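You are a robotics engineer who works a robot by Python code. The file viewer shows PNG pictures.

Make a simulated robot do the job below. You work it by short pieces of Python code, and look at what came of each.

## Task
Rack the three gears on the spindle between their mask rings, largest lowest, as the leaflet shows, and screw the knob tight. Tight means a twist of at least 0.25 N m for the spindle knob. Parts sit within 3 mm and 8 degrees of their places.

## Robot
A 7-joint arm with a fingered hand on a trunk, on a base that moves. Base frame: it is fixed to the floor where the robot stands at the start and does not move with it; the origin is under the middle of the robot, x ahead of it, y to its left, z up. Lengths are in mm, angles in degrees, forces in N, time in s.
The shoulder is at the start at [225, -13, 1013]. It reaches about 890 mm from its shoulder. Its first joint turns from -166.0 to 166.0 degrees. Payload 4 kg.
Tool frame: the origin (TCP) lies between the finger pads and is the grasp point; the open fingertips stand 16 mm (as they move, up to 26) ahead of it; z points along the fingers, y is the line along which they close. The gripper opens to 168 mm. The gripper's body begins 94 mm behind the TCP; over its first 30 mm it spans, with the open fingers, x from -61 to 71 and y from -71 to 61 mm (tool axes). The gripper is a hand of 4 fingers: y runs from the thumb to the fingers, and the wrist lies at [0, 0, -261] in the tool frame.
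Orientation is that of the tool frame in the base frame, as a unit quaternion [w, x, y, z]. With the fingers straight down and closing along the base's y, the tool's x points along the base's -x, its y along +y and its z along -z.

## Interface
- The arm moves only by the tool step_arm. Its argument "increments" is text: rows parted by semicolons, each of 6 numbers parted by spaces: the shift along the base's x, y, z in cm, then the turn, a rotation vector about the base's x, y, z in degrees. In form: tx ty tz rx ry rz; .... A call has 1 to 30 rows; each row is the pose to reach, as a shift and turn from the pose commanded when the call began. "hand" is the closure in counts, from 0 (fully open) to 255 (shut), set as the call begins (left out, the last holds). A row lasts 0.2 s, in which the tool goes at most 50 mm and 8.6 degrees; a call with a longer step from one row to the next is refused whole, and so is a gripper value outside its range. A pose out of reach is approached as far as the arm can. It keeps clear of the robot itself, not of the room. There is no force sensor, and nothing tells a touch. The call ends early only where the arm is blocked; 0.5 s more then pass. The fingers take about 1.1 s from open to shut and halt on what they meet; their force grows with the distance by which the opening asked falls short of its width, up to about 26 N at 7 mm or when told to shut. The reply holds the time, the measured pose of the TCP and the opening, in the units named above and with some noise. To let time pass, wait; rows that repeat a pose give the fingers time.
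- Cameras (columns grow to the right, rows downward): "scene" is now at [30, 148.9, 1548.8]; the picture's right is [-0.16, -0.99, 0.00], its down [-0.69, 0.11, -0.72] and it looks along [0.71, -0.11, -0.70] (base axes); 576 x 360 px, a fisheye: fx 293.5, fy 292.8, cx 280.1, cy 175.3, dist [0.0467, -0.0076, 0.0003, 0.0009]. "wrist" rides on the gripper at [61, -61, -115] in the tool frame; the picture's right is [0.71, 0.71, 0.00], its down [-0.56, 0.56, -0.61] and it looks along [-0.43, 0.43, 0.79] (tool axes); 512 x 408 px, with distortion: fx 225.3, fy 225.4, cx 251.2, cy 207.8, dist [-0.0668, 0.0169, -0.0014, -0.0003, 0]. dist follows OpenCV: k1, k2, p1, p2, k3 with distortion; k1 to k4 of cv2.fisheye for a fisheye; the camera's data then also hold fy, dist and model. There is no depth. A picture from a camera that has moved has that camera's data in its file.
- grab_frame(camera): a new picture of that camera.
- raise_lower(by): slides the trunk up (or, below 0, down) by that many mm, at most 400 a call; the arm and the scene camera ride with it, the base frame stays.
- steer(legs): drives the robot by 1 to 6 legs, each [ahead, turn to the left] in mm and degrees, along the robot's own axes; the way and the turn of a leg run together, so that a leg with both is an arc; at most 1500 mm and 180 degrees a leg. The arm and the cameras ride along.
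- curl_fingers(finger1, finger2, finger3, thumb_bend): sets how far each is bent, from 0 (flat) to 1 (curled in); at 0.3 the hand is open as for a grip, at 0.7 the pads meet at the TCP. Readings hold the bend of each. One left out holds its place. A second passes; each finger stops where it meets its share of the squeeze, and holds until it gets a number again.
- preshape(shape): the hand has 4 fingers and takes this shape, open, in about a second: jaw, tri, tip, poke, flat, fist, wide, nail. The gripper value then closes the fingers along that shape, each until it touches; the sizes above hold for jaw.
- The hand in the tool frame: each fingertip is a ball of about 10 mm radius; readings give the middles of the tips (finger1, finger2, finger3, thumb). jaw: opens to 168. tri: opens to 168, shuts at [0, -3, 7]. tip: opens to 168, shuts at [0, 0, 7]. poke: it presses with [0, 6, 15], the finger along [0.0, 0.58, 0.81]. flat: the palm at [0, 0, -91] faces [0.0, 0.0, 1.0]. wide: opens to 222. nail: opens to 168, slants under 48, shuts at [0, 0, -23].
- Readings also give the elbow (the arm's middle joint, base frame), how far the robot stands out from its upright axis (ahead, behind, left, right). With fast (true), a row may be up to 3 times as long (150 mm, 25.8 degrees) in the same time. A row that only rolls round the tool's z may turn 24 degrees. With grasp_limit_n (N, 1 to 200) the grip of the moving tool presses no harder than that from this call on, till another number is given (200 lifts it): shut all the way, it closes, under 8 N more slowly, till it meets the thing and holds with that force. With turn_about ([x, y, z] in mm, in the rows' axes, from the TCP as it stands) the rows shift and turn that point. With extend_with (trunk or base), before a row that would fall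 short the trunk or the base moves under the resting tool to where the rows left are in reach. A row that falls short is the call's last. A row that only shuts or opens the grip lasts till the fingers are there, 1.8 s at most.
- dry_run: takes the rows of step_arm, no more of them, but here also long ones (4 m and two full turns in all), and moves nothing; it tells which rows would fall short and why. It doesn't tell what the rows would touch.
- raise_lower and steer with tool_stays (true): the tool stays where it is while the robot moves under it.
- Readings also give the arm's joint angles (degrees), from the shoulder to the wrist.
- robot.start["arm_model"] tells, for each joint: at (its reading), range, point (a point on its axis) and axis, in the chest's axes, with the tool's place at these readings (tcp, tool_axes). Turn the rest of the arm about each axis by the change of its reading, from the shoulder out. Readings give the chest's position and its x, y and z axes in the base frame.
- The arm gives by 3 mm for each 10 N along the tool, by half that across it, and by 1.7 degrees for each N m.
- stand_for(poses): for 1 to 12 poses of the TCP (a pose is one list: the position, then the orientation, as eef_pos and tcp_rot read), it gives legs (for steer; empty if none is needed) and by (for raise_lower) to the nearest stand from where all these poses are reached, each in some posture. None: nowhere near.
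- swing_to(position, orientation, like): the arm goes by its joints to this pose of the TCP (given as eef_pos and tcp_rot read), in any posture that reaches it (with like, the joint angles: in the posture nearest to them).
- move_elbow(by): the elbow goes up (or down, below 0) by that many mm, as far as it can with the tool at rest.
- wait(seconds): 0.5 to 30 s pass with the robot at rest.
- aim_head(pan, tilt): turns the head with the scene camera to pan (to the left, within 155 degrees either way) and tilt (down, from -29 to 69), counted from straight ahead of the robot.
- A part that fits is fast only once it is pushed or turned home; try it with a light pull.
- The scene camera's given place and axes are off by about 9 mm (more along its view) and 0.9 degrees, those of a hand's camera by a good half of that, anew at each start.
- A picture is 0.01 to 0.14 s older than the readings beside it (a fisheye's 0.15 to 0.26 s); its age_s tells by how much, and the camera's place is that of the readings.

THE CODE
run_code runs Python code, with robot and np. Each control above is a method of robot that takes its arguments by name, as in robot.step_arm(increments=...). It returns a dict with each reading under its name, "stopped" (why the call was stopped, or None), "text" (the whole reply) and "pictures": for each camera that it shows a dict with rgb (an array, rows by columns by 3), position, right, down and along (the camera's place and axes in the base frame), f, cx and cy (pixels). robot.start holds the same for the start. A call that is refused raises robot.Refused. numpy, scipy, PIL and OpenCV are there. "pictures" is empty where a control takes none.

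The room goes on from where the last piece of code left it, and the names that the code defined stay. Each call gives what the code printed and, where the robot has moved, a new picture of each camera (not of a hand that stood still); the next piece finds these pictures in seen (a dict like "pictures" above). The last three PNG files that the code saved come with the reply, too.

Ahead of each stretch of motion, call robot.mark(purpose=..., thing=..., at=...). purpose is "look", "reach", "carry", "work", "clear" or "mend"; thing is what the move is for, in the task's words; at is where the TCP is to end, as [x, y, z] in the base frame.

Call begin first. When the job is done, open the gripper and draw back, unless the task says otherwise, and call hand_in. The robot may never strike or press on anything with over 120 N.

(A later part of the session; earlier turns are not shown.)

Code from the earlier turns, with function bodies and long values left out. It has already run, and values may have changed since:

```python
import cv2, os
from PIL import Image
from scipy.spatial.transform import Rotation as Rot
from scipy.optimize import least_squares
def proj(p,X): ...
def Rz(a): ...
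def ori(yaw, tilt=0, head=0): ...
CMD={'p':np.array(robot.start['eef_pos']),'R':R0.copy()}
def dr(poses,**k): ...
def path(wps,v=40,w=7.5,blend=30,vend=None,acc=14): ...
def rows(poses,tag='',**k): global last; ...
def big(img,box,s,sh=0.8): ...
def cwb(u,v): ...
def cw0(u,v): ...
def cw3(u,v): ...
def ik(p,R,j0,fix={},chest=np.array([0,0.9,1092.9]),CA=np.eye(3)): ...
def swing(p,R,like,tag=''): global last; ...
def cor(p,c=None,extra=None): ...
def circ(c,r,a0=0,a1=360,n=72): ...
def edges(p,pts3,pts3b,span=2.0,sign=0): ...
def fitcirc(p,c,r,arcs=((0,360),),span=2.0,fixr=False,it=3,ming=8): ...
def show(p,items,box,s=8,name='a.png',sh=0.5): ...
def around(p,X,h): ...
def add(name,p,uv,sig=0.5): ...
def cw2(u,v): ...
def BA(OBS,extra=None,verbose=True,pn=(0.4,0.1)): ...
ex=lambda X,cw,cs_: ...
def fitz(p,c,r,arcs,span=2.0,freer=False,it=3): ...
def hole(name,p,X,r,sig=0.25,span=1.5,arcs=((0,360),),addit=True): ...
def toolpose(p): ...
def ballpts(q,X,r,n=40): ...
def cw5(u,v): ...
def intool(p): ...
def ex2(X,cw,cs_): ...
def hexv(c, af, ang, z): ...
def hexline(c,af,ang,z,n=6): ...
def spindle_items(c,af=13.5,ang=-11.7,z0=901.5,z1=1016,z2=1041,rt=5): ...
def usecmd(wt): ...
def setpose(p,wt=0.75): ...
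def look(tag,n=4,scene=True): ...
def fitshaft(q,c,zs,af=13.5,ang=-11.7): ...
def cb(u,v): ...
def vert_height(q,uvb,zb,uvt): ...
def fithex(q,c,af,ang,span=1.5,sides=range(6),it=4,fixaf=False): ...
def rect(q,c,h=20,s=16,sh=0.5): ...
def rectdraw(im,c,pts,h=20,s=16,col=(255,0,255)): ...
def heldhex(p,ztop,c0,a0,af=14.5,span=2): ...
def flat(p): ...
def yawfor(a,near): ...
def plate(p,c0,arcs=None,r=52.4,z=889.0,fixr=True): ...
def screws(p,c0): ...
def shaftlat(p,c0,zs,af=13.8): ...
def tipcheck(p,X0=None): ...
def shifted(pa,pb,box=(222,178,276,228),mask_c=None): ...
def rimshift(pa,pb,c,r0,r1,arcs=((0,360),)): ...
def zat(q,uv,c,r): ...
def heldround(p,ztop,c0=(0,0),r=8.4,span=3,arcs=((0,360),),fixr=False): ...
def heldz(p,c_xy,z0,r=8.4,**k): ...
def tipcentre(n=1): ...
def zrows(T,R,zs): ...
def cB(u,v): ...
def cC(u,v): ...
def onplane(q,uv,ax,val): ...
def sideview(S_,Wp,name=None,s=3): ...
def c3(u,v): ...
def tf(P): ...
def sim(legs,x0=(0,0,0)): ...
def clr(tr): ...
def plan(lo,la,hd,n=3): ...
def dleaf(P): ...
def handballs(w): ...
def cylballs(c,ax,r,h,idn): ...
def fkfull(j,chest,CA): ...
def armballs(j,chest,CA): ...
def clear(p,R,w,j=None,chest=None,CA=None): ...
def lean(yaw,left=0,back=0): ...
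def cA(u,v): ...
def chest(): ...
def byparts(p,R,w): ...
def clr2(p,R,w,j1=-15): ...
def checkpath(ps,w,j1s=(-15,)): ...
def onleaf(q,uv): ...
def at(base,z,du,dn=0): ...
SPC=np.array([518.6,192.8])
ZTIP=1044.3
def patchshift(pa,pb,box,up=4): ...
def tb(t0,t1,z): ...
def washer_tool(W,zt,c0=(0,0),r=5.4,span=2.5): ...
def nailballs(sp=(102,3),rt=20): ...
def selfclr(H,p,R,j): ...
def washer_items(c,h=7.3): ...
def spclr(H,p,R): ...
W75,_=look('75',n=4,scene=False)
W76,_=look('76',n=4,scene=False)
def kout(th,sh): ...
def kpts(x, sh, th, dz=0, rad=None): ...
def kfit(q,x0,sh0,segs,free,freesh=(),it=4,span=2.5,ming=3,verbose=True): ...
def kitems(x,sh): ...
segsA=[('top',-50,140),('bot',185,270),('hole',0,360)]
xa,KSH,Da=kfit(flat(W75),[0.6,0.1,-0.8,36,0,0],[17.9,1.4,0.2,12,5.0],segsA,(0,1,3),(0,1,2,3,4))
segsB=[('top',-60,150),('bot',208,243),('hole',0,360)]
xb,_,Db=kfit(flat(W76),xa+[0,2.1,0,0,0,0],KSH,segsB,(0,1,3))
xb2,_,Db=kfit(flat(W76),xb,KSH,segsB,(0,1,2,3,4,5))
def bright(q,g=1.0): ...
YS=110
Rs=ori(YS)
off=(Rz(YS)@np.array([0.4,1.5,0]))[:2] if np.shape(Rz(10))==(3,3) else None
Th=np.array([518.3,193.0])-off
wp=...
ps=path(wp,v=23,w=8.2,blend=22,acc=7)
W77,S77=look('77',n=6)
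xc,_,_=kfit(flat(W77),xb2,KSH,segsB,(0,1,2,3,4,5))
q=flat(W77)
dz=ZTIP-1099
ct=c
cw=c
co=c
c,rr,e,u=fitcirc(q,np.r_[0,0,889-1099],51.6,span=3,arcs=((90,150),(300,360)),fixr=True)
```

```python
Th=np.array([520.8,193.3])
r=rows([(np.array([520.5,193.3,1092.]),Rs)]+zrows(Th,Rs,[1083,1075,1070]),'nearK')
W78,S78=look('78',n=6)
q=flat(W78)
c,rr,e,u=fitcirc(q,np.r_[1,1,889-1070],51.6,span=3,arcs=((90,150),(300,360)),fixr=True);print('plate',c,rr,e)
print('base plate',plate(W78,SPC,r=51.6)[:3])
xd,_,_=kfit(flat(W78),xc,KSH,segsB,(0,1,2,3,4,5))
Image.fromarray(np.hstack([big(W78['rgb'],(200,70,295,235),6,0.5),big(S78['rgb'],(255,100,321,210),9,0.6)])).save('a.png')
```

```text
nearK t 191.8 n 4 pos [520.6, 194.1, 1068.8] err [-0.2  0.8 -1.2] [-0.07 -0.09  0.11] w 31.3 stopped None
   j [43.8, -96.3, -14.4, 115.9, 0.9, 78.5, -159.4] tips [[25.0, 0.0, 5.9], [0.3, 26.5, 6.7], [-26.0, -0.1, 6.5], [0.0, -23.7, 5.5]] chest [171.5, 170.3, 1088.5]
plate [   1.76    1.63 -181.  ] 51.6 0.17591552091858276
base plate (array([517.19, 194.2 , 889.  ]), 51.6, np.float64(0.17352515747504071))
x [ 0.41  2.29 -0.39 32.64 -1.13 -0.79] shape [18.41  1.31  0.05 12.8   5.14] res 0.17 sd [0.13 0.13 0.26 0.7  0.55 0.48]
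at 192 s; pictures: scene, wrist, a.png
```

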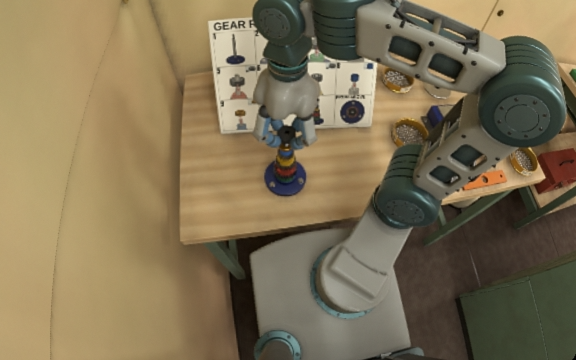

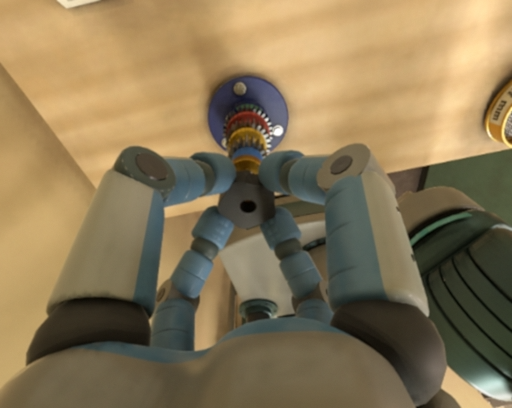

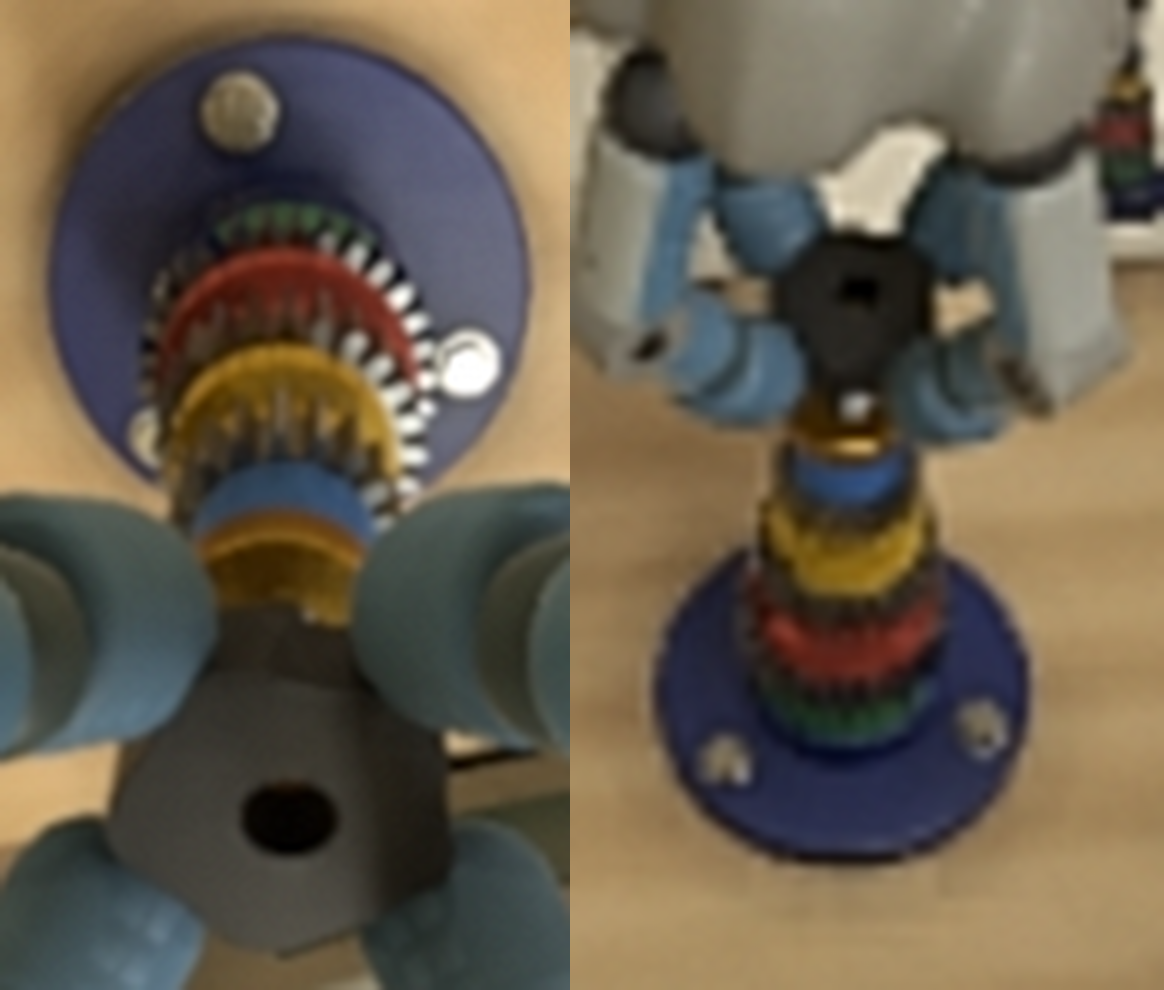

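```python
Th=np.array([520.9,193.7])
r=rows(zrows(Th,Rs,[1067.5,1065.5,1063.5,1062]),'onK')
W79,S79=look('79',n=6)
def stackz(W,z0):
    """TCP height and place from the base plate (free radius gives scale) and the washer's near edge"""
    q=flat(W);c,rr,e,u=fitcirc(q,np.r_[1,1.5,889-z0],51.6,span=3,arcs=((90,150),(300,360)),fixr=True);return c,e
print(stackz(W79,1062))
xe,_,_=kfit(flat(W79),xc,KSH,segsB,(0,1,2,3,4,5))
print('washer shift',patchshift(W78,W79,(236,150,258,166)),'knob',patchshift(W78,W79,(236,198,260,215)))
q=flat(W78);print('per mm',proj(q,np.array([-10,-10,-40.]))-proj(q,np.array([-10,-10,-41.])))
Image.fromarray(np.hstack([big(W['rgb'],(200,110,295,235),7,0.5) for W in (W78,W79)])).save('a.png')
```

```text
onK t 193.1 n 4 pos [522.2, 193.8, 1063.4] err [1.3 0.1 1.4] [-0.07 -0.09  0.11] w 31.3 stopped None
   j [43.9, -96.4, -14.1, 117.1, 0.8, 76.9, -159.3] tips [[25.0, 0.0, 5.9], [0.3, 26.5, 6.7], [-26.0, -0.1, 6.5], [0.0, -23.7, 5.5]] chest [171.5, 170.3, 1088.5]
(array([   0.97,    2.19, -173.  ]), np.float64(0.12458322793186483))
x [-0.08  1.82  0.4  32.48 -0.97 -0.03] shape [18.41  1.31  0.05 12.8   5.14] res 0.17 sd [0.14 0.15 0.28 0.61 0.5  0.52]
washer shift (array([1.97, 3.8 ]), np.float64(0.908)) knob (array([ 0.09, -0.06]), np.float64(1.0))
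per mm [-0.02  0.58]
at 193 s; pictures: scene, wrist, a.png
```

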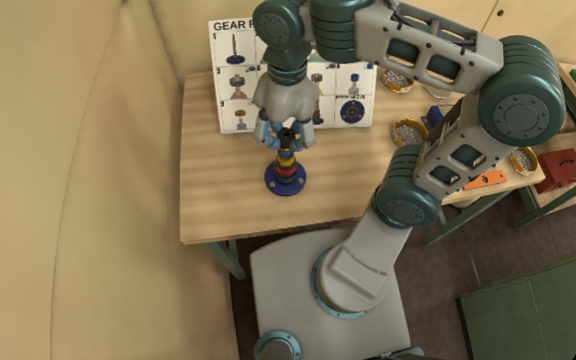

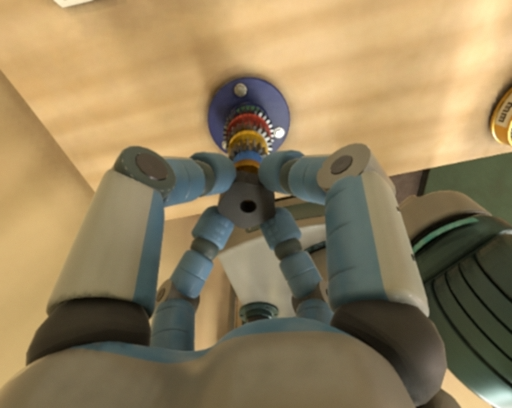

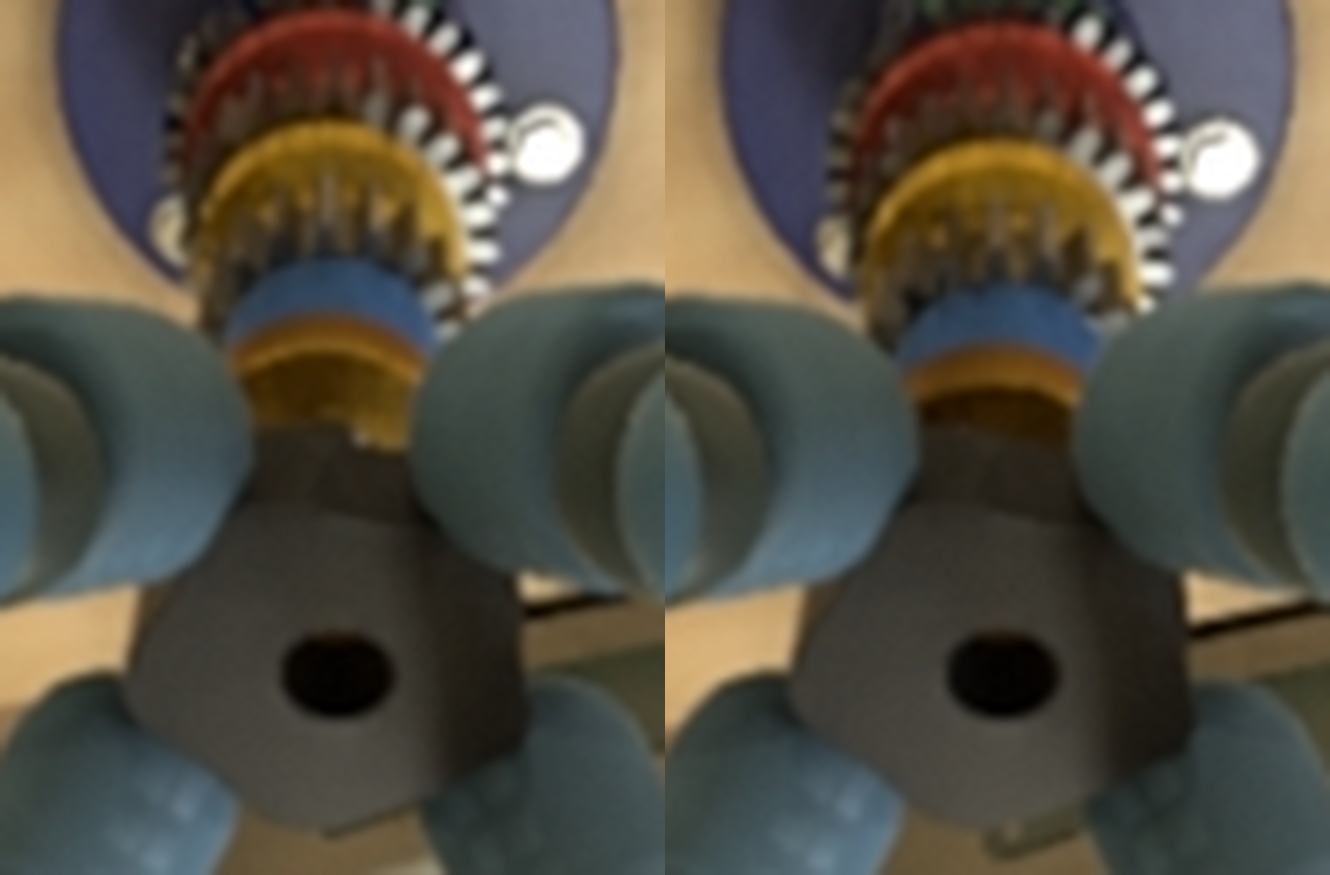

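```python
def vprof(W,u0=241,u1=253,v0=120,v1=185):
    return W['rgb'][v0:v1,u0:u1].astype(float).mean(1)
def vshift(Wa,Wb,v0,v1,u0=241,u1=253):
    A=cv2.GaussianBlur(Wa['rgb'].astype(np.float32),(0,0),.6)[:,u0:u1].mean(1);B=cv2.GaussianBlur(Wb['rgb'].astype(np.float32),(0,0),.6)[:,u0:u1].mean(1)
    vs=np.arange(v0,v1,.5);f=lambda P,d:np.stack([np.interp(vs+d,np.arange(len(P)),P[:,k]) for k in range(3)]).ravel()
    a=f(A,0);return max((round(np.corrcoef(a,f(B,d))[0,1],4),round(d,2)) for d in np.arange(-8,8,.05))
print('78->79',vshift(W78,W79,128,158))
r=rows(zrows(Th,Rs,[1060.7,1059.5]),'onK2')
W80,_=look('80',n=6,scene=False)
print('79->80',vshift(W79,W80,131,162),'knob',patchshift(W79,W80,(236,198,260,215)),stackz(W80,1060))
```

```text
78->79 (np.float64(0.9877), np.float64(3.95))
onK2 t 194.0 n 2 pos [519.9, 193.8, 1060.0] err [-1.   0.1  0.5] [-0.07 -0.09  0.11] w 31.2 stopped None
   j [44.0, -96.5, -14.1, 117.6, 0.7, 76.4, -159.3] tips [[25.0, 0.0, 5.9], [0.3, 26.5, 6.7], [-26.0, -0.1, 6.5], [0.0, -23.7, 5.5]] chest [171.6, 170.4, 1088.5]
79->80 (np.float64(0.995), np.float64(1.2)) knob (array([-0.08,  0.01]), np.float64(1.0)) (array([   1.43,    2.1 , -171.  ]), np.float64(0.24523379430315373))
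at 194 s; pictures: scene, wrist
```

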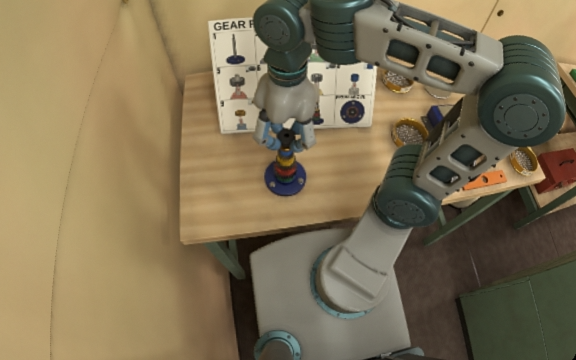

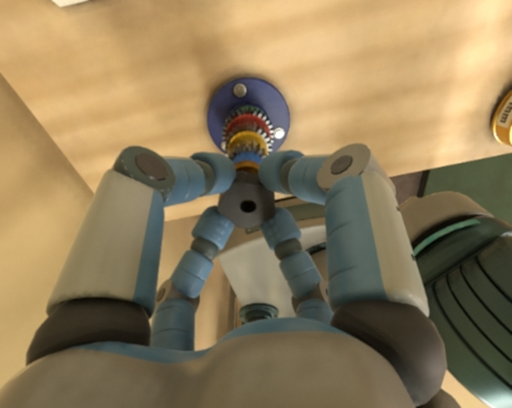

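```python
r=rows(zrows(Th,Rs,[1057.7,1056.0]),'onK3')
W81,_=look('81',n=6,scene=False)
print('80->81',vshift(W80,W81,132,163),'knob',patchshift(W80,W81,(236,198,260,215)),stackz(W81,1056.5))
```

```text
onK3 t 194.9 n 2 pos [520.9, 193.1, 1057.6] err [ 0.  -0.6  1.6] [-0.07 -0.09  0.11] w 31.2 stopped None
   j [44.0, -96.3, -13.9, 117.9, 0.4, 76.0, -159.2] tips [[25.0, 0.0, 5.9], [-0.1, 26.9, 6.0], [-26.0, -0.1, 6.5], [0.0, -23.7, 5.5]] chest [171.4, 170.4, 1088.5]
80->81 (np.float64(0.998), np.float64(1.2)) knob (array([-0.03,  0.11]), np.float64(0.999)) (array([   0.13,    1.75, -167.5 ]), np.float64(0.08212219357116979))
at 195 s; pictures: scene, wrist
```

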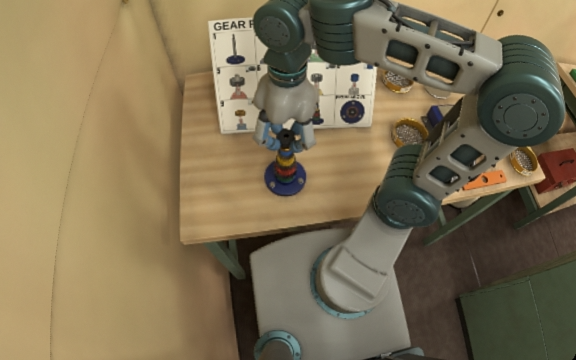

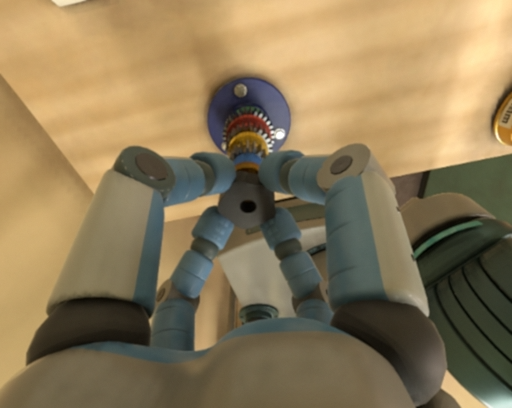

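```python
OFF=np.array([0.9,2.1]);YAW=110.
AX=CMD['p'][:2]+(Rz(YAW)@np.r_[OFF,0])[:2];print('axis',AX)
def strokeposes(y0,y1,z0,z1,off,vmax=20,acc=5,ax=None):
    ax=AX if ax is None else ax;L=abs(y1-y0);n=1
    while True:
        k=np.arange(1,n+1);sp=np.minimum(vmax,np.minimum(acc*k,acc*(n+1-k)))
        if sp.sum()>=L:break
        n+=1
    s=np.cumsum(sp)/sp.sum()
    return [(np.r_[ax-(Rz(y0+(y1-y0)*f)@np.r_[off,0])[:2],z0+(z1-z0)*f],ori(y0+(y1-y0)*f)) for f in s]
AX=np.array([518.55,193.5])
robot.mark(purpose='work',thing='spindle knob',at=[518.5,193.4,1050])
try:
    r=rows(strokeposes(110,-50,1056,1055.2,OFF,16,4),'turn1a')
except robot.Refused as e:
    print('refused',e)
    r=rows(strokeposes(110,-50,1056,1055.2,OFF,8.4,4),'turn1a')
YAW=-50.
W82,S82=look('82',n=6)
xf,_,_=kfit(flat(W82),xc,KSH,segsB,(0,1,2,3,4,5))
print('knob',patchshift(W81,W82,(236,198,260,215)),stackz(W82,1056))
Image.fromarray(np.hstack([big(W['rgb'],(200,110,295,235),7,0.5) for W in (W81,W82)])).save('a.png')
```

```text
axis [518.62 193.83]
turn1a t 198.0 n 13 pos [516.9, 191.3, 1057.3] err [ 0.54 -1.54  2.1 ] [-0.06  0.15  0.31] w 31.2 stopped None
   j [59.8, -110.2, -5.0, 109.2, 0.0, 75.9, -0.9] tips [[25.0, 0.0, 5.9], [0.5, 27.9, 7.4], [-26.0, -0.1, 6.5], [-1.3, -22.6, 6.2]] chest [171.4, 171.0, 1087.3]
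x [ 0.21  1.9   0.08 34.95 -0.56  0.24] shape [18.41  1.31  0.05 12.8   5.14] res 0.08 sd [0.14 0.15 0.27 0.46 0.35 0.41]
knob (array([-0.92,  0.1 ]), np.float64(0.955)) (array([  -0.17,    1.47, -167.  ]), np.float64(0.1544599708783032))
at 198 s; pictures: scene, wrist, a.png
```

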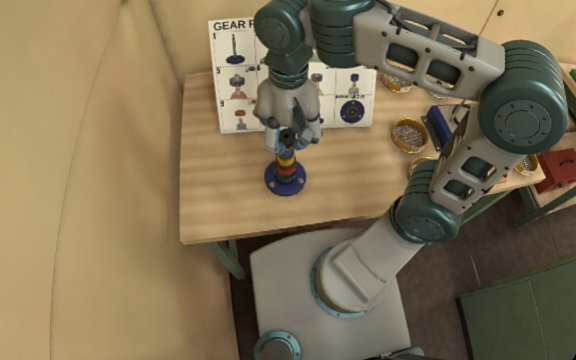

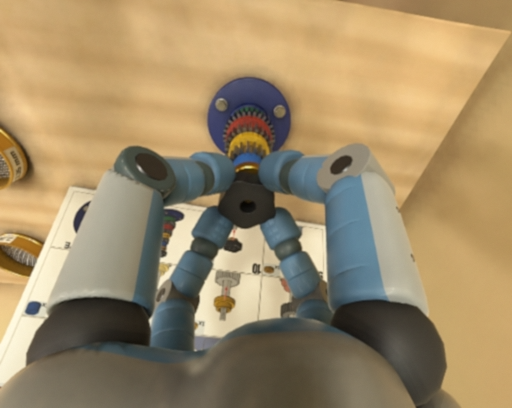

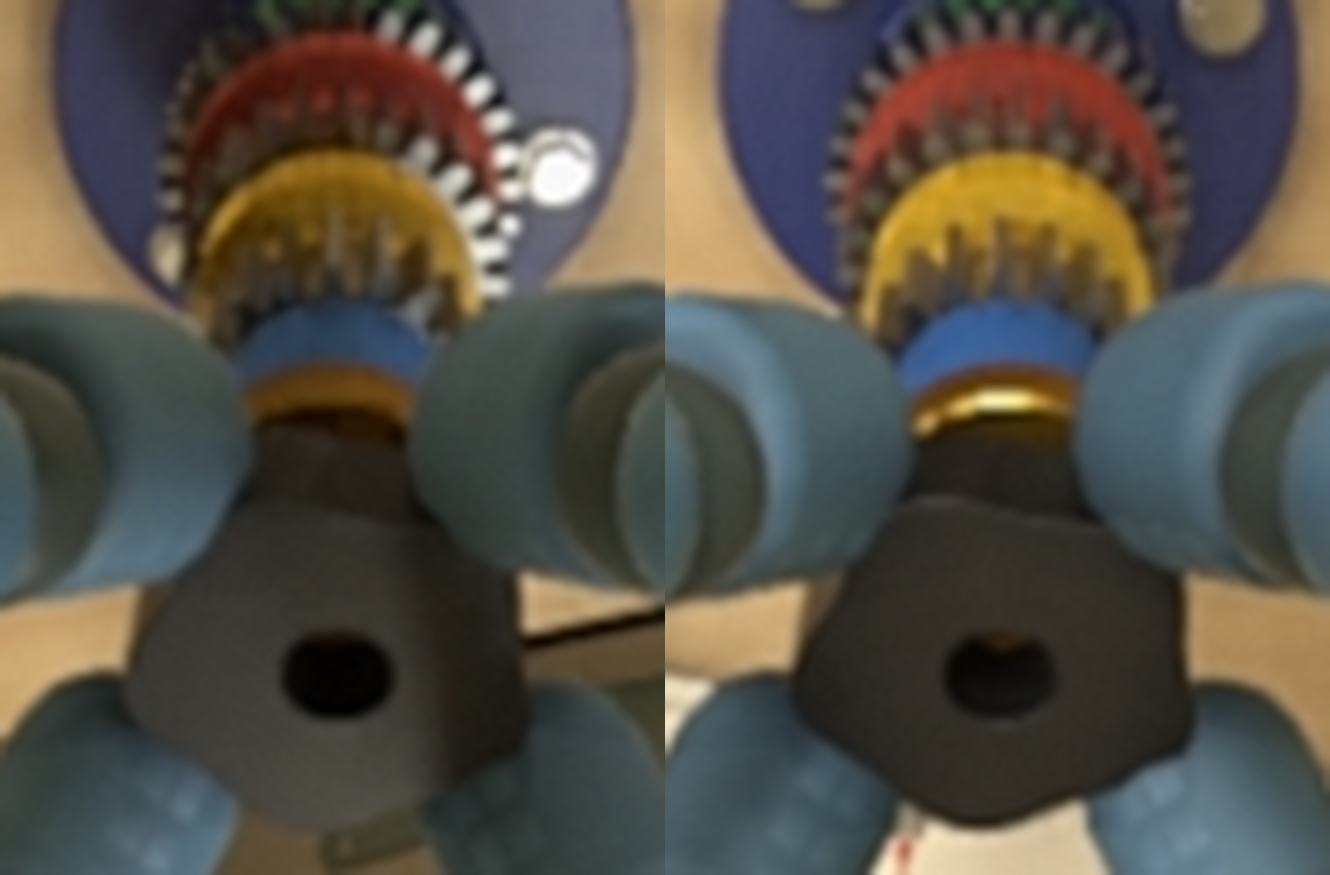

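```python
OFF=np.array([0.45,1.9]);AX=np.array([518.55,193.3])
r=rows(strokeposes(-50,-212,1055.2,1054.6,OFF,18,5),'turn1b')
YAW=-212.
W83,S83=look('83',n=6)
xg,_,_=kfit(flat(W83),xf,KSH,segsB,(0,1,2,3,4,5))
print('knob',patchshift(W82,W83,(236,198,260,215)),stackz(W83,1056),vshift(W81,W83,132,163))
Image.fromarray(np.hstack([big(W['rgb'],(200,110,295,235),7,0.5) for W in (W81,W83)])).save('a.png')
```

```text
turn1b t 200.9 n 12 pos [519.4, 194.7, 1056.4] err [-0.54  0.03  1.8 ] [ 0.33 -0.09  0.57] w 31.1 stopped None
   j [72.6, -119.9, 2.8, 100.9, -0.6, 76.0, 158.4] tips [[25.0, 0.0, 5.9], [0.1, 27.2, 6.4], [-26.0, -0.1, 6.5], [-1.3, -22.6, 6.2]] chest [172.7, 170.6, 1089.5]
x [-0.17  1.7   0.64 34.74 -0.24 -0.72] shape [18.41  1.31  0.05 12.8   5.14] res 0.1 sd [0.15 0.16 0.29 0.49 0.34 0.45]
knob (array([ 0.63, -0.12]), np.float64(0.964)) (array([   0.3 ,    2.42, -167.  ]), np.float64(0.15284992410404286)) (np.float64(0.9748), np.float64(-0.2))
at 201 s; pictures: scene, wrist, a.png
```

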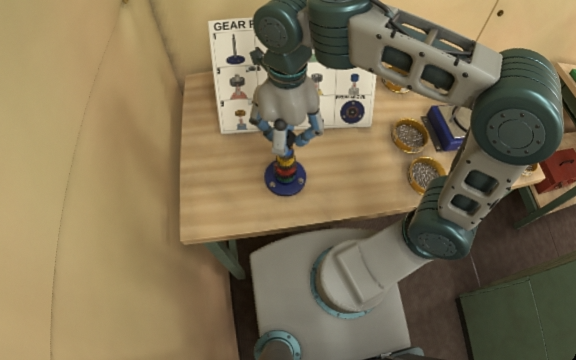

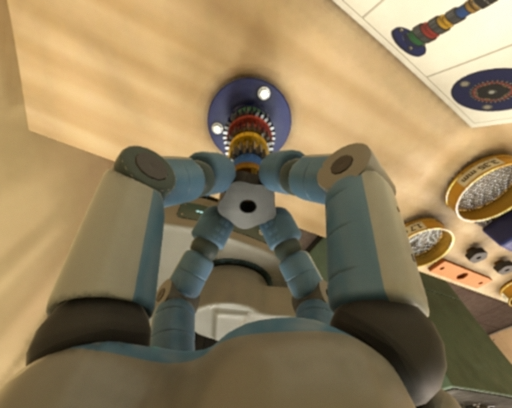

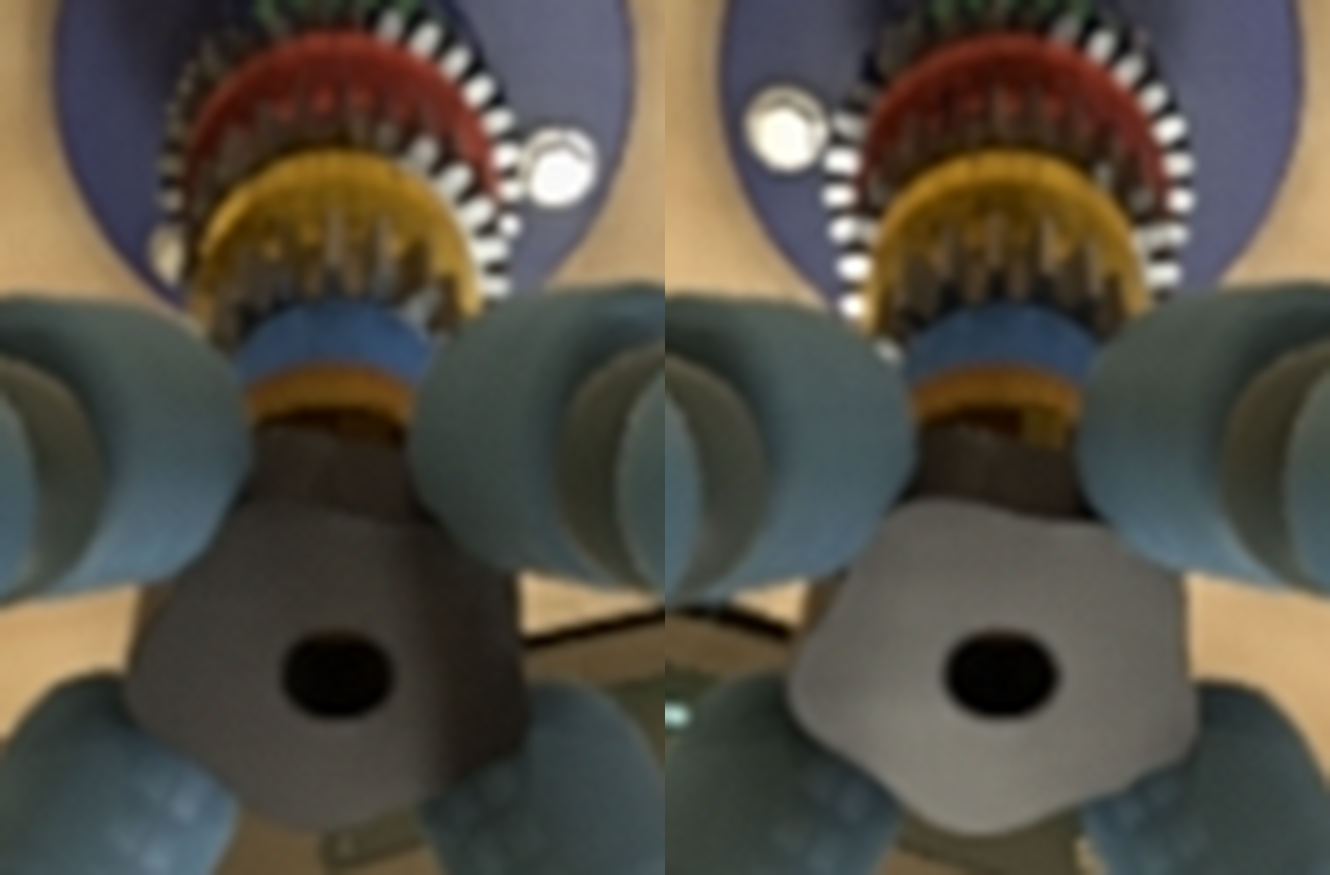

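```python
def rewind(y1,z,tag,hand=176):
    global YAW
    p0=CMD['p'].copy()
    ps=[(np.r_[p0[:2],z],CMD['R'])]*2+strokeposes(YAW,y1,z,z,OFF,23.5,8)
    r=rows(ps,tag,hand=hand);YAW=float(y1);return r
r=rewind(112,1056.2,'rew1')
W84,S84=look('84',n=6)
segsO=[('top',-50,140),('bot',195,255),('hole',0,360)]
xh,_,_=kfit(flat(W84),np.r_[xg[:3],xg[3]-36,0,0],KSH,segsO,(0,1,2,3,4,5))
print(stackz(W84,1056),vshift(W81,W84,132,160),'hole',patchshift(W81,W84,(238,199,258,214)))
Image.fromarray(np.hstack([big(W['rgb'],(200,110,295,235),7,0.5) for W in (W81,W84)])).save('a.png')
```

```text
rew1 t 204.9 n 18 pos [520.9, 191.6, 1055.1] err [ 0.42 -1.99 -1.1 ] [0.16 0.03 0.33] w 51.6 stopped None
   j [43.6, -95.3, -14.2, 118.6, -0.9, 75.5, -160.7] tips [[35.9, 0.2, 7.0], [-0.2, 36.4, 7.3], [-36.8, -0.6, 6.7], [0.5, -35.4, 6.6]] chest [172.6, 170.4, 1089.7]
x [-0.12  0.91  1.78 -2.16 -1.19 -0.9 ] shape [18.41  1.31  0.05 12.8   5.14] res 0.18 sd [0.15 0.13 0.28 0.58 0.54 0.55]
(array([   0.12,    1.19, -167.  ]), np.float64(0.22080736956154823)) (np.float64(0.9989), np.float64(0.25)) hole (array([-1.18,  0.49]), np.float64(0.996))
at 205 s; pictures: scene, wrist, a.png
```

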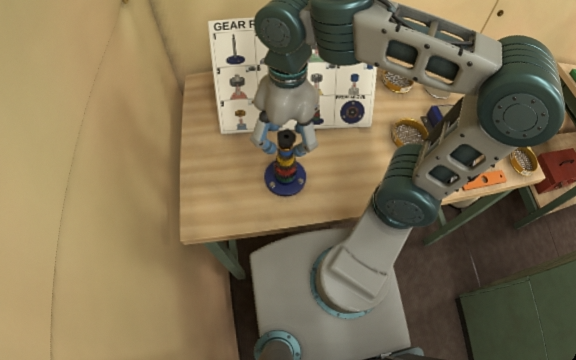

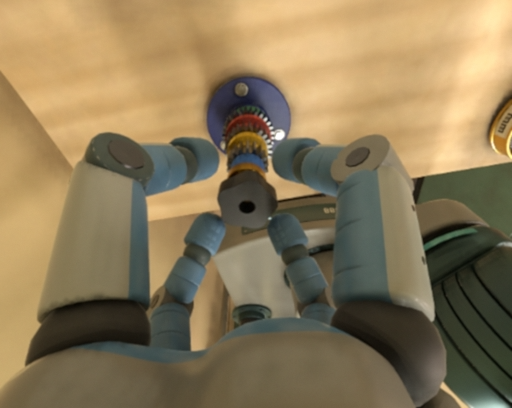

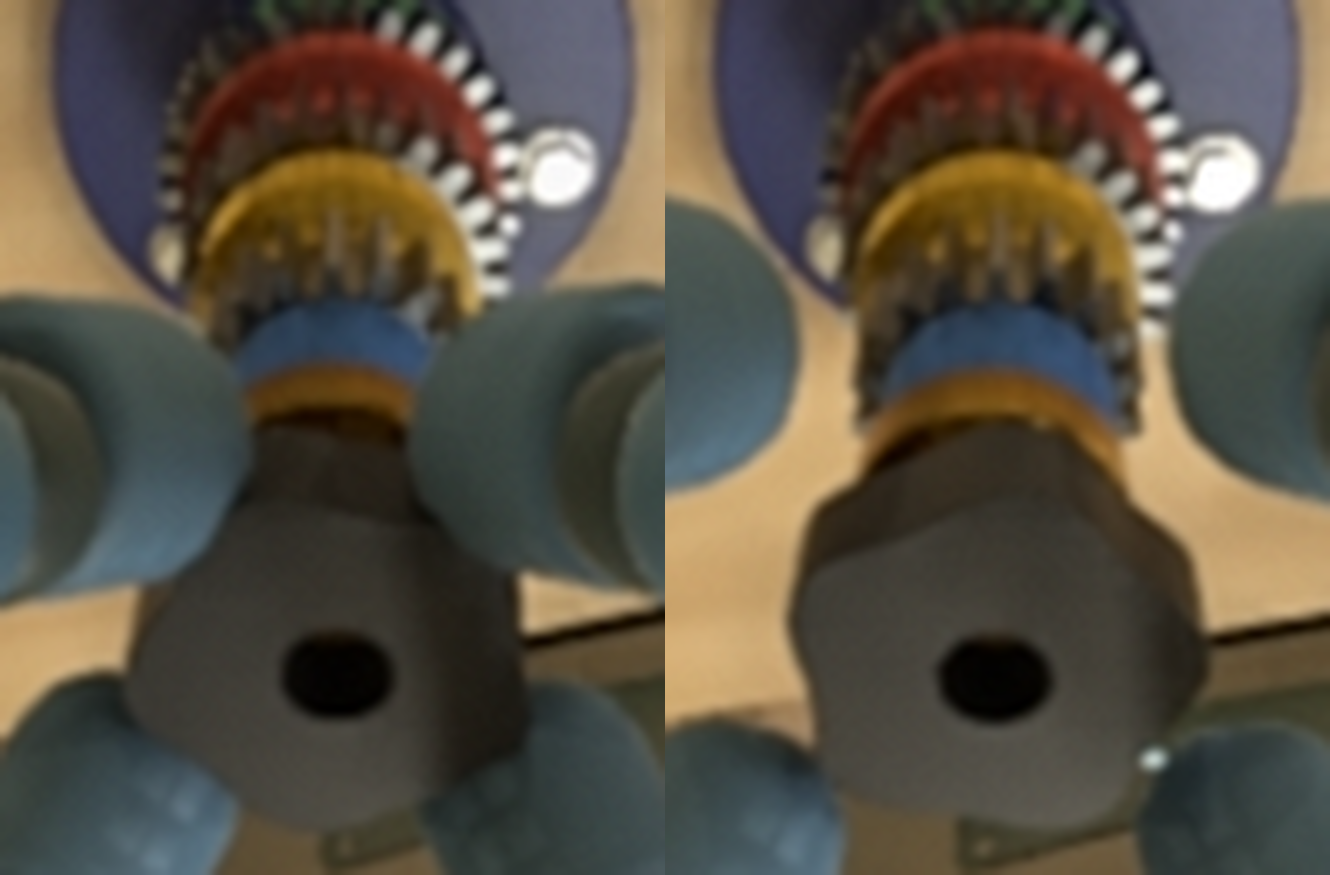

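```python
def grip(z,tag,f=16):
    p=np.r_[AX-(Rz(YAW)@np.r_[OFF,0])[:2],z]
    return rows([(p,ori(YAW))]*2,tag,hand=255,grasp_limit_n=f)
def stroke(y1,z0,z1,tag,vmax=20,acc=6,**k):
    global YAW
    ps=strokeposes(YAW,y1,z0,z1,OFF,vmax,acc)
    r=rows(ps,tag,**k);YAW=float(y1);return r
OFF=np.array([0.3,1.6])
r=grip(1056.5,'grip2')
W85,_=look('85',n=4,scene=False)
segsC=[('top',-60,150),('bot',208,243),('hole',0,360)]
xi,_,_=kfit(flat(W85),xh,KSH,segsC,(0,1,2,3,4,5))
r=stroke(-212,1054.3,1053.0,'turn2')
W86,S86=look('86',n=6)
xj,_,_=kfit(flat(W86),xi,KSH,segsC,(0,1,2,3,4,5))
print(stackz(W86,1055),'stack vs 83',vshift(W83,W86,132,160),'hole',patchshift(W83,W86,(238,199,258,214)))
Image.fromarray(np.hstack([big(W['rgb'],(200,110,295,235),5,0.5) for W in (W83,W85,W86)])).save('a.png')
```

```text
grip2 t 206.5 n 2 pos [520.9, 192.1, 1054.7] err [ 0.75 -1.52 -1.8 ] [0.22 0.13 0.02] w 32.5 stopped None
   j [43.6, -95.4, -14.2, 118.7, -0.8, 75.5, -160.3] tips [[24.6, -0.3, 6.5], [-0.8, 26.3, 6.0], [-25.7, -0.1, 8.1], [0.2, -22.9, 6.8]] chest [173.1, 170.4, 1089.7]
x [-0.54  1.11  2.22 -0.8  -0.95  0.35] shape [18.41  1.31  0.05 12.8   5.14] res 0.13 sd [0.19 0.17 0.33 0.59 0.44 0.41]
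turn2 t 210.8 n 19 pos [519.8, 194.4, 1052.9] err [ 0.15 -0.1  -0.1 ] [-0.11  0.03  0.06] w 32.4 stopped None
   j [71.1, -119.2, 2.2, 101.9, 0.7, 75.9, 158.6] tips [[24.6, -0.3, 6.5], [-0.4, 27.0, 6.5], [-25.7, -0.1, 8.1], [0.2, -22.9, 6.8]] chest [171.8, 171.0, 1089.0]
x [-0.49  1.12  2.64 -0.63 -0.79 -0.06] shape [18.41  1.31  0.05 12.8   5.14] res 0.07 sd [0.12 0.11 0.2  0.36 0.35 0.31]
(array([   1.74,    1.79, -166.  ]), np.float64(0.321542126422969)) stack vs 83 (np.float64(0.9899), np.float64(0.75)) hole (array([-0.24,  1.04]), np.float64(0.999))
at 211 s; pictures: scene, wrist, a.png
```

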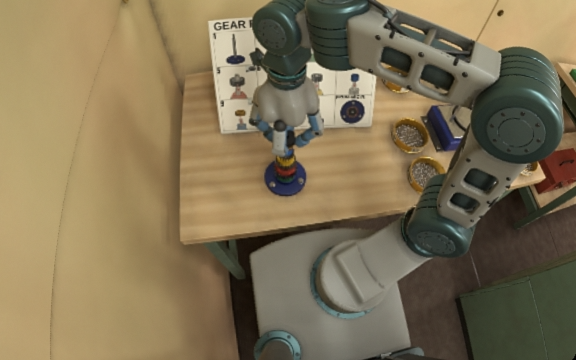

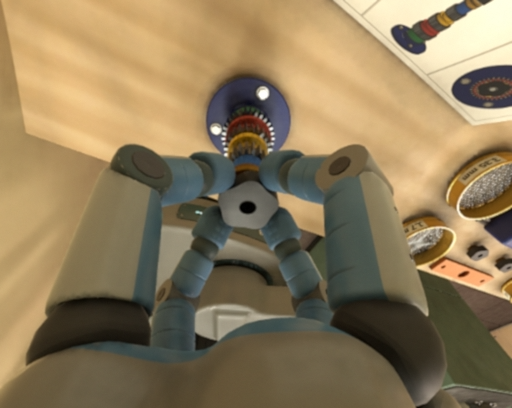

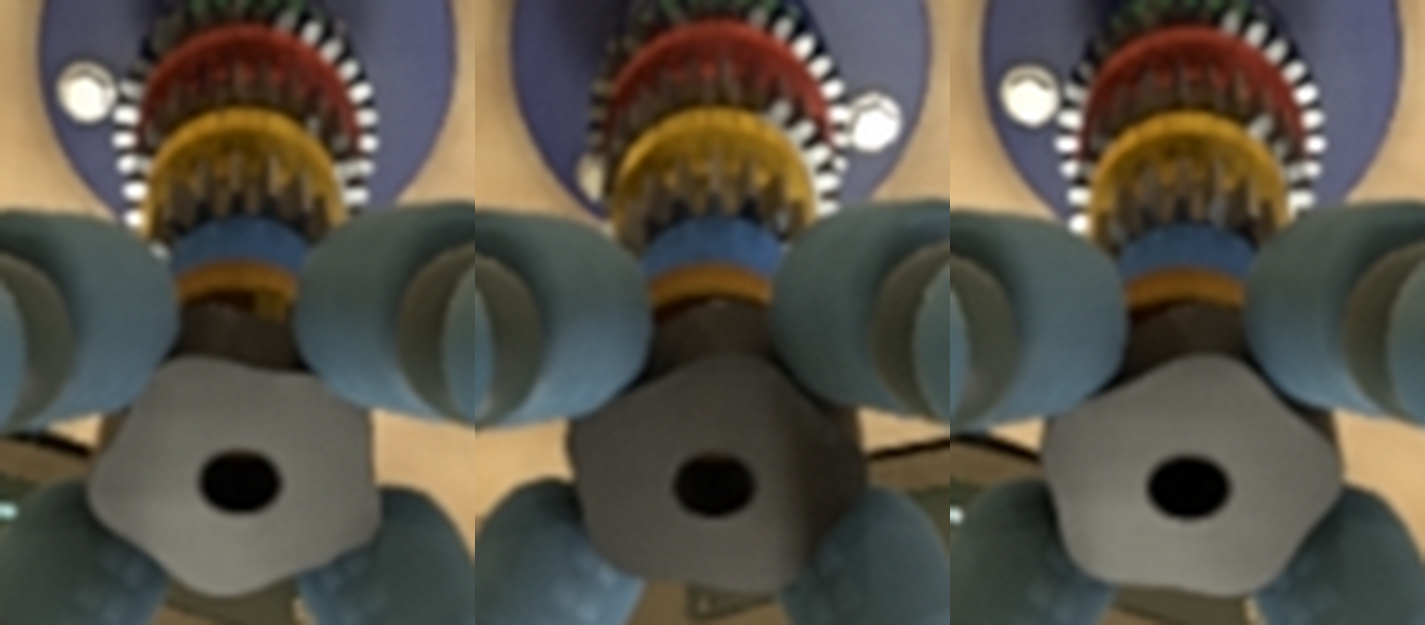

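```python
Image.fromarray(np.hstack([big(bright(W)['rgb'],(212,95,282,190),10,0.5) for W in (W83,W86)])).save('a.png')
for nm,(v0,v1) in {'plate edge':(72,84),'red':(110,122),'yellow':(127,136),'blue':(149,158),'washer':(158,167)}.items(): print(nm,vshift(W83,W86,v0,v1))
print('screwL',patchshift(W83,W86,(209,120,226,137)),'screwT',patchshift(W83,W86,(254,84,273,102)))
```

```text
plate edge (np.float64(0.9994), np.float64(-0.1))
red (np.float64(0.992), np.float64(0.4))
yellow (np.float64(0.9994), np.float64(0.65))
blue (np.float64(0.9672), np.float64(1.65))
washer (np.float64(0.9983), np.float64(1.55))
screwL (array([-1.35,  0.67]), np.float64(0.996)) screwT (array([-1.21, -0.18]), np.float64(0.998))
at 211 s; pictures: a.png
```

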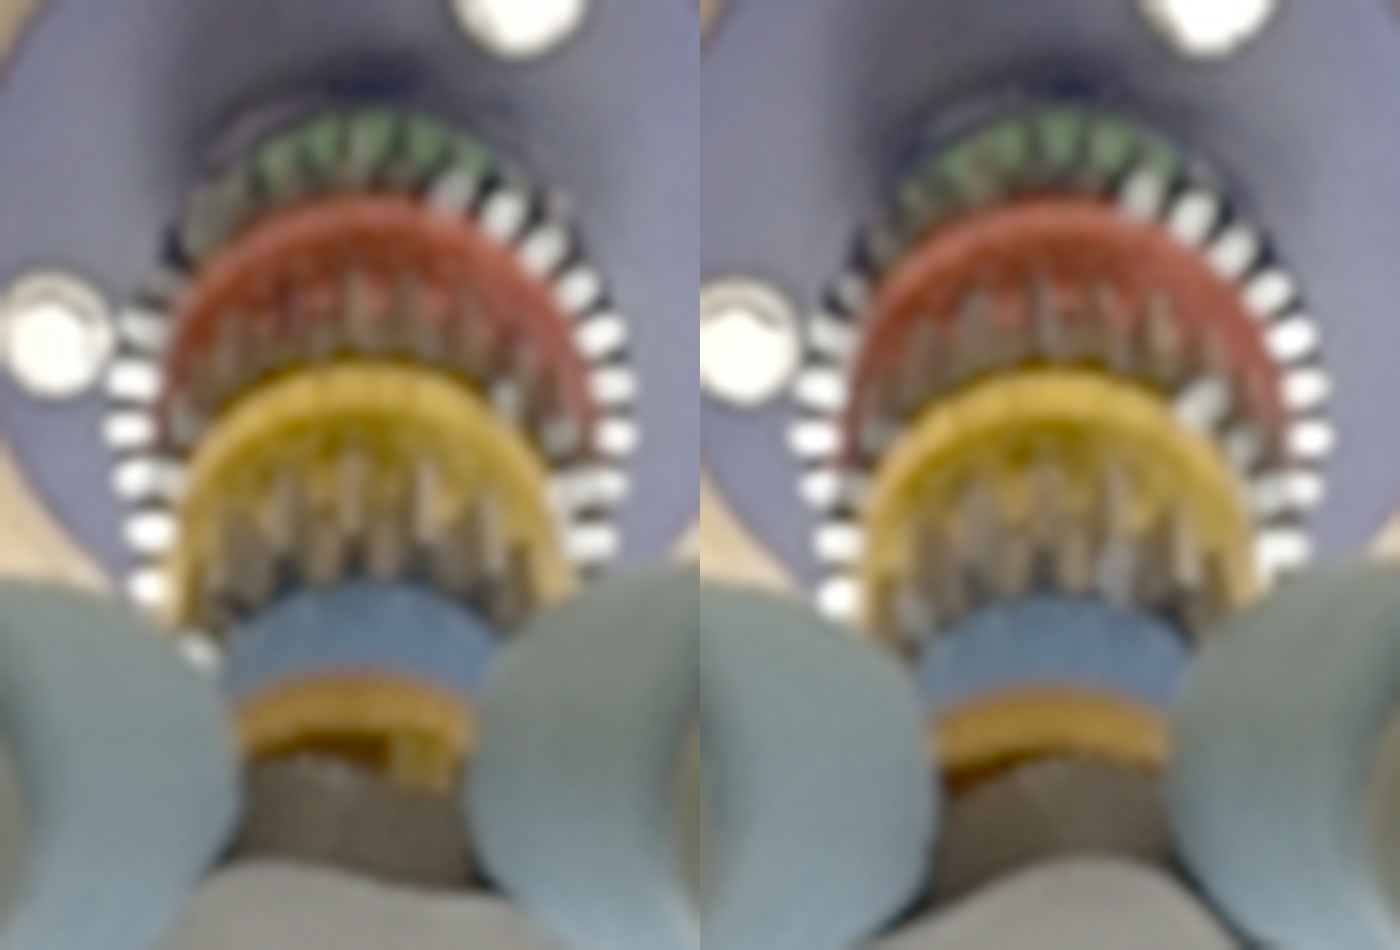

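```python
KT=1055.5
def cycle(tag,y1=-212,f=12,vmax=22):
    global KT,YAW
    rewind(112,KT+0.3,'rew'+tag)
    p=np.r_[AX-(Rz(YAW)@np.r_[OFF,0])[:2],KT+0.3]
    adv=(112-y1)/360*1.5
    r=rows([(p,ori(YAW))]*2+strokeposes(YAW,y1,KT-0.4,KT-0.7-adv,OFF,vmax,6),'turn'+tag,hand=255,grasp_limit_n=f)
    YAW=float(y1);KT-=adv;return r
r=cycle('3')
W87,_=look('87',n=6,scene=False)
xk,_,_=kfit(flat(W87),np.r_[xj[:3],35.,0,0],KSH,segsC,(0,1,2,3,4,5))
def advance(Wa,Wb):
    s=[vshift(Wa,Wb,*v)[1] for v in ((72,84),(127,137),(158,167))];h=patchshift(Wa,Wb,(238,199,258,214))[0][1]
    A=np.array([[.11,.95],[.40,1.22],[.70,1.4]]);d,l=np.linalg.lstsq(A,s,rcond=None)[0]
    return dict(s=s,h=h,d=round(d,2),l=round(l,2),adv=round(d-(h-1.3*l)/.95,2))
print(advance(W86,W87))
if abs(xk[3]-35)<5:
    r=cycle('4')
    W88,_=look('88',n=6,scene=False)
    xl,_,_=kfit(flat(W88),np.r_[xj[:3],0.,0,0],KSH,segsC,(0,1,2,3,4,5))
    print(advance(W87,W88),KT)
    Image.fromarray(np.hstack([big(bright(W)['rgb'],(200,110,295,235),5,0.5) for W in (W86,W87,W88)])).save('a.png')
```

```text
rew3 t 215.0 n 18 pos [519.4, 191.9, 1055.8] err [-0.75 -1.72  0.  ] [-0.16 -0.03  0.43] w 52.9 stopped None
   j [44.8, -96.8, -13.6, 118.0, -0.1, 75.6, -161.2] tips [[35.5, 0.4, 5.8], [-0.1, 36.4, 7.3], [-36.0, 0.3, 7.8], [0.0, -35.6, 7.0]] chest [171.6, 170.8, 1089.5]
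turn3 t 220.1 n 20 pos [520.1, 194.1, 1054.4] err [ 0.45 -0.4   0.95] [-0.25 -0.05  0.06] w 32.3 stopped None
   j [71.6, -119.4, 2.6, 101.5, 0.4, 75.9, 158.4] tips [[25.1, -0.6, 5.7], [0.2, 27.6, 7.0], [-27.2, 0.1, 6.2], [0.3, -24.4, 6.2]] chest [171.6, 170.6, 1089.1]
x [ 0.35  0.95  0.62 36.07 -0.68 -1.03] shape [18.41  1.31  0.05 12.8   5.14] res 0.14 sd [0.17 0.17 0.32 0.52 0.38 0.52]
{'s': [np.float64(-0.1), np.float64(0.05), np.float64(0.05)], 'h': np.float64(-1.19), 'd': np.float64(0.33), 'l': np.float64(-0.11), 'adv': np.float64(1.43)}
rew4 t 224.8 n 18 pos [521.3, 192.6, 1054.6] err [ 1.15 -1.02  0.15] [-0.19 -0.29  0.43] w 52.0 stopped None
   j [42.7, -95.4, -14.8, 119.3, 0.9, 75.5, -161.5] tips [[35.5, -0.3, 5.9], [0.3, 36.4, 6.9], [-36.9, 0.1, 5.9], [0.4, -36.2, 6.9]] chest [171.4, 170.6, 1089.1]
turn4 t 229.9 n 20 pos [520.3, 193.7, 1053.1] err [ 0.65 -0.8   1.  ] [-0.06 -0.22 -0.16] w 31.5 stopped None
   j [71.3, -119.3, 2.3, 102.2, 0.5, 75.3, 158.7] tips [[24.7, -0.4, 5.8], [0.0, 27.1, 7.1], [-26.5, 0.0, 7.2], [-0.3, -23.3, 5.7]] chest [171.8, 170.8, 1089.8]
x [ 0.37  1.44  0.03  0.09 -0.51 -0.59] shape [18.41  1.31  0.05 12.8   5.14] res 0.08 sd [0.16 0.15 0.27 0.45 0.39 0.38]
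{'s': [np.float64(0.75), np.float64(0.9), np.float64(0.75)], 'h': np.float64(-0.32), 'd': np.float64(-0.71), 'l': np.float64(0.91), 'adv': np.float64(0.88)} 1052.8000000000002
at 230 s; pictures: scene, wrist, a.png
```

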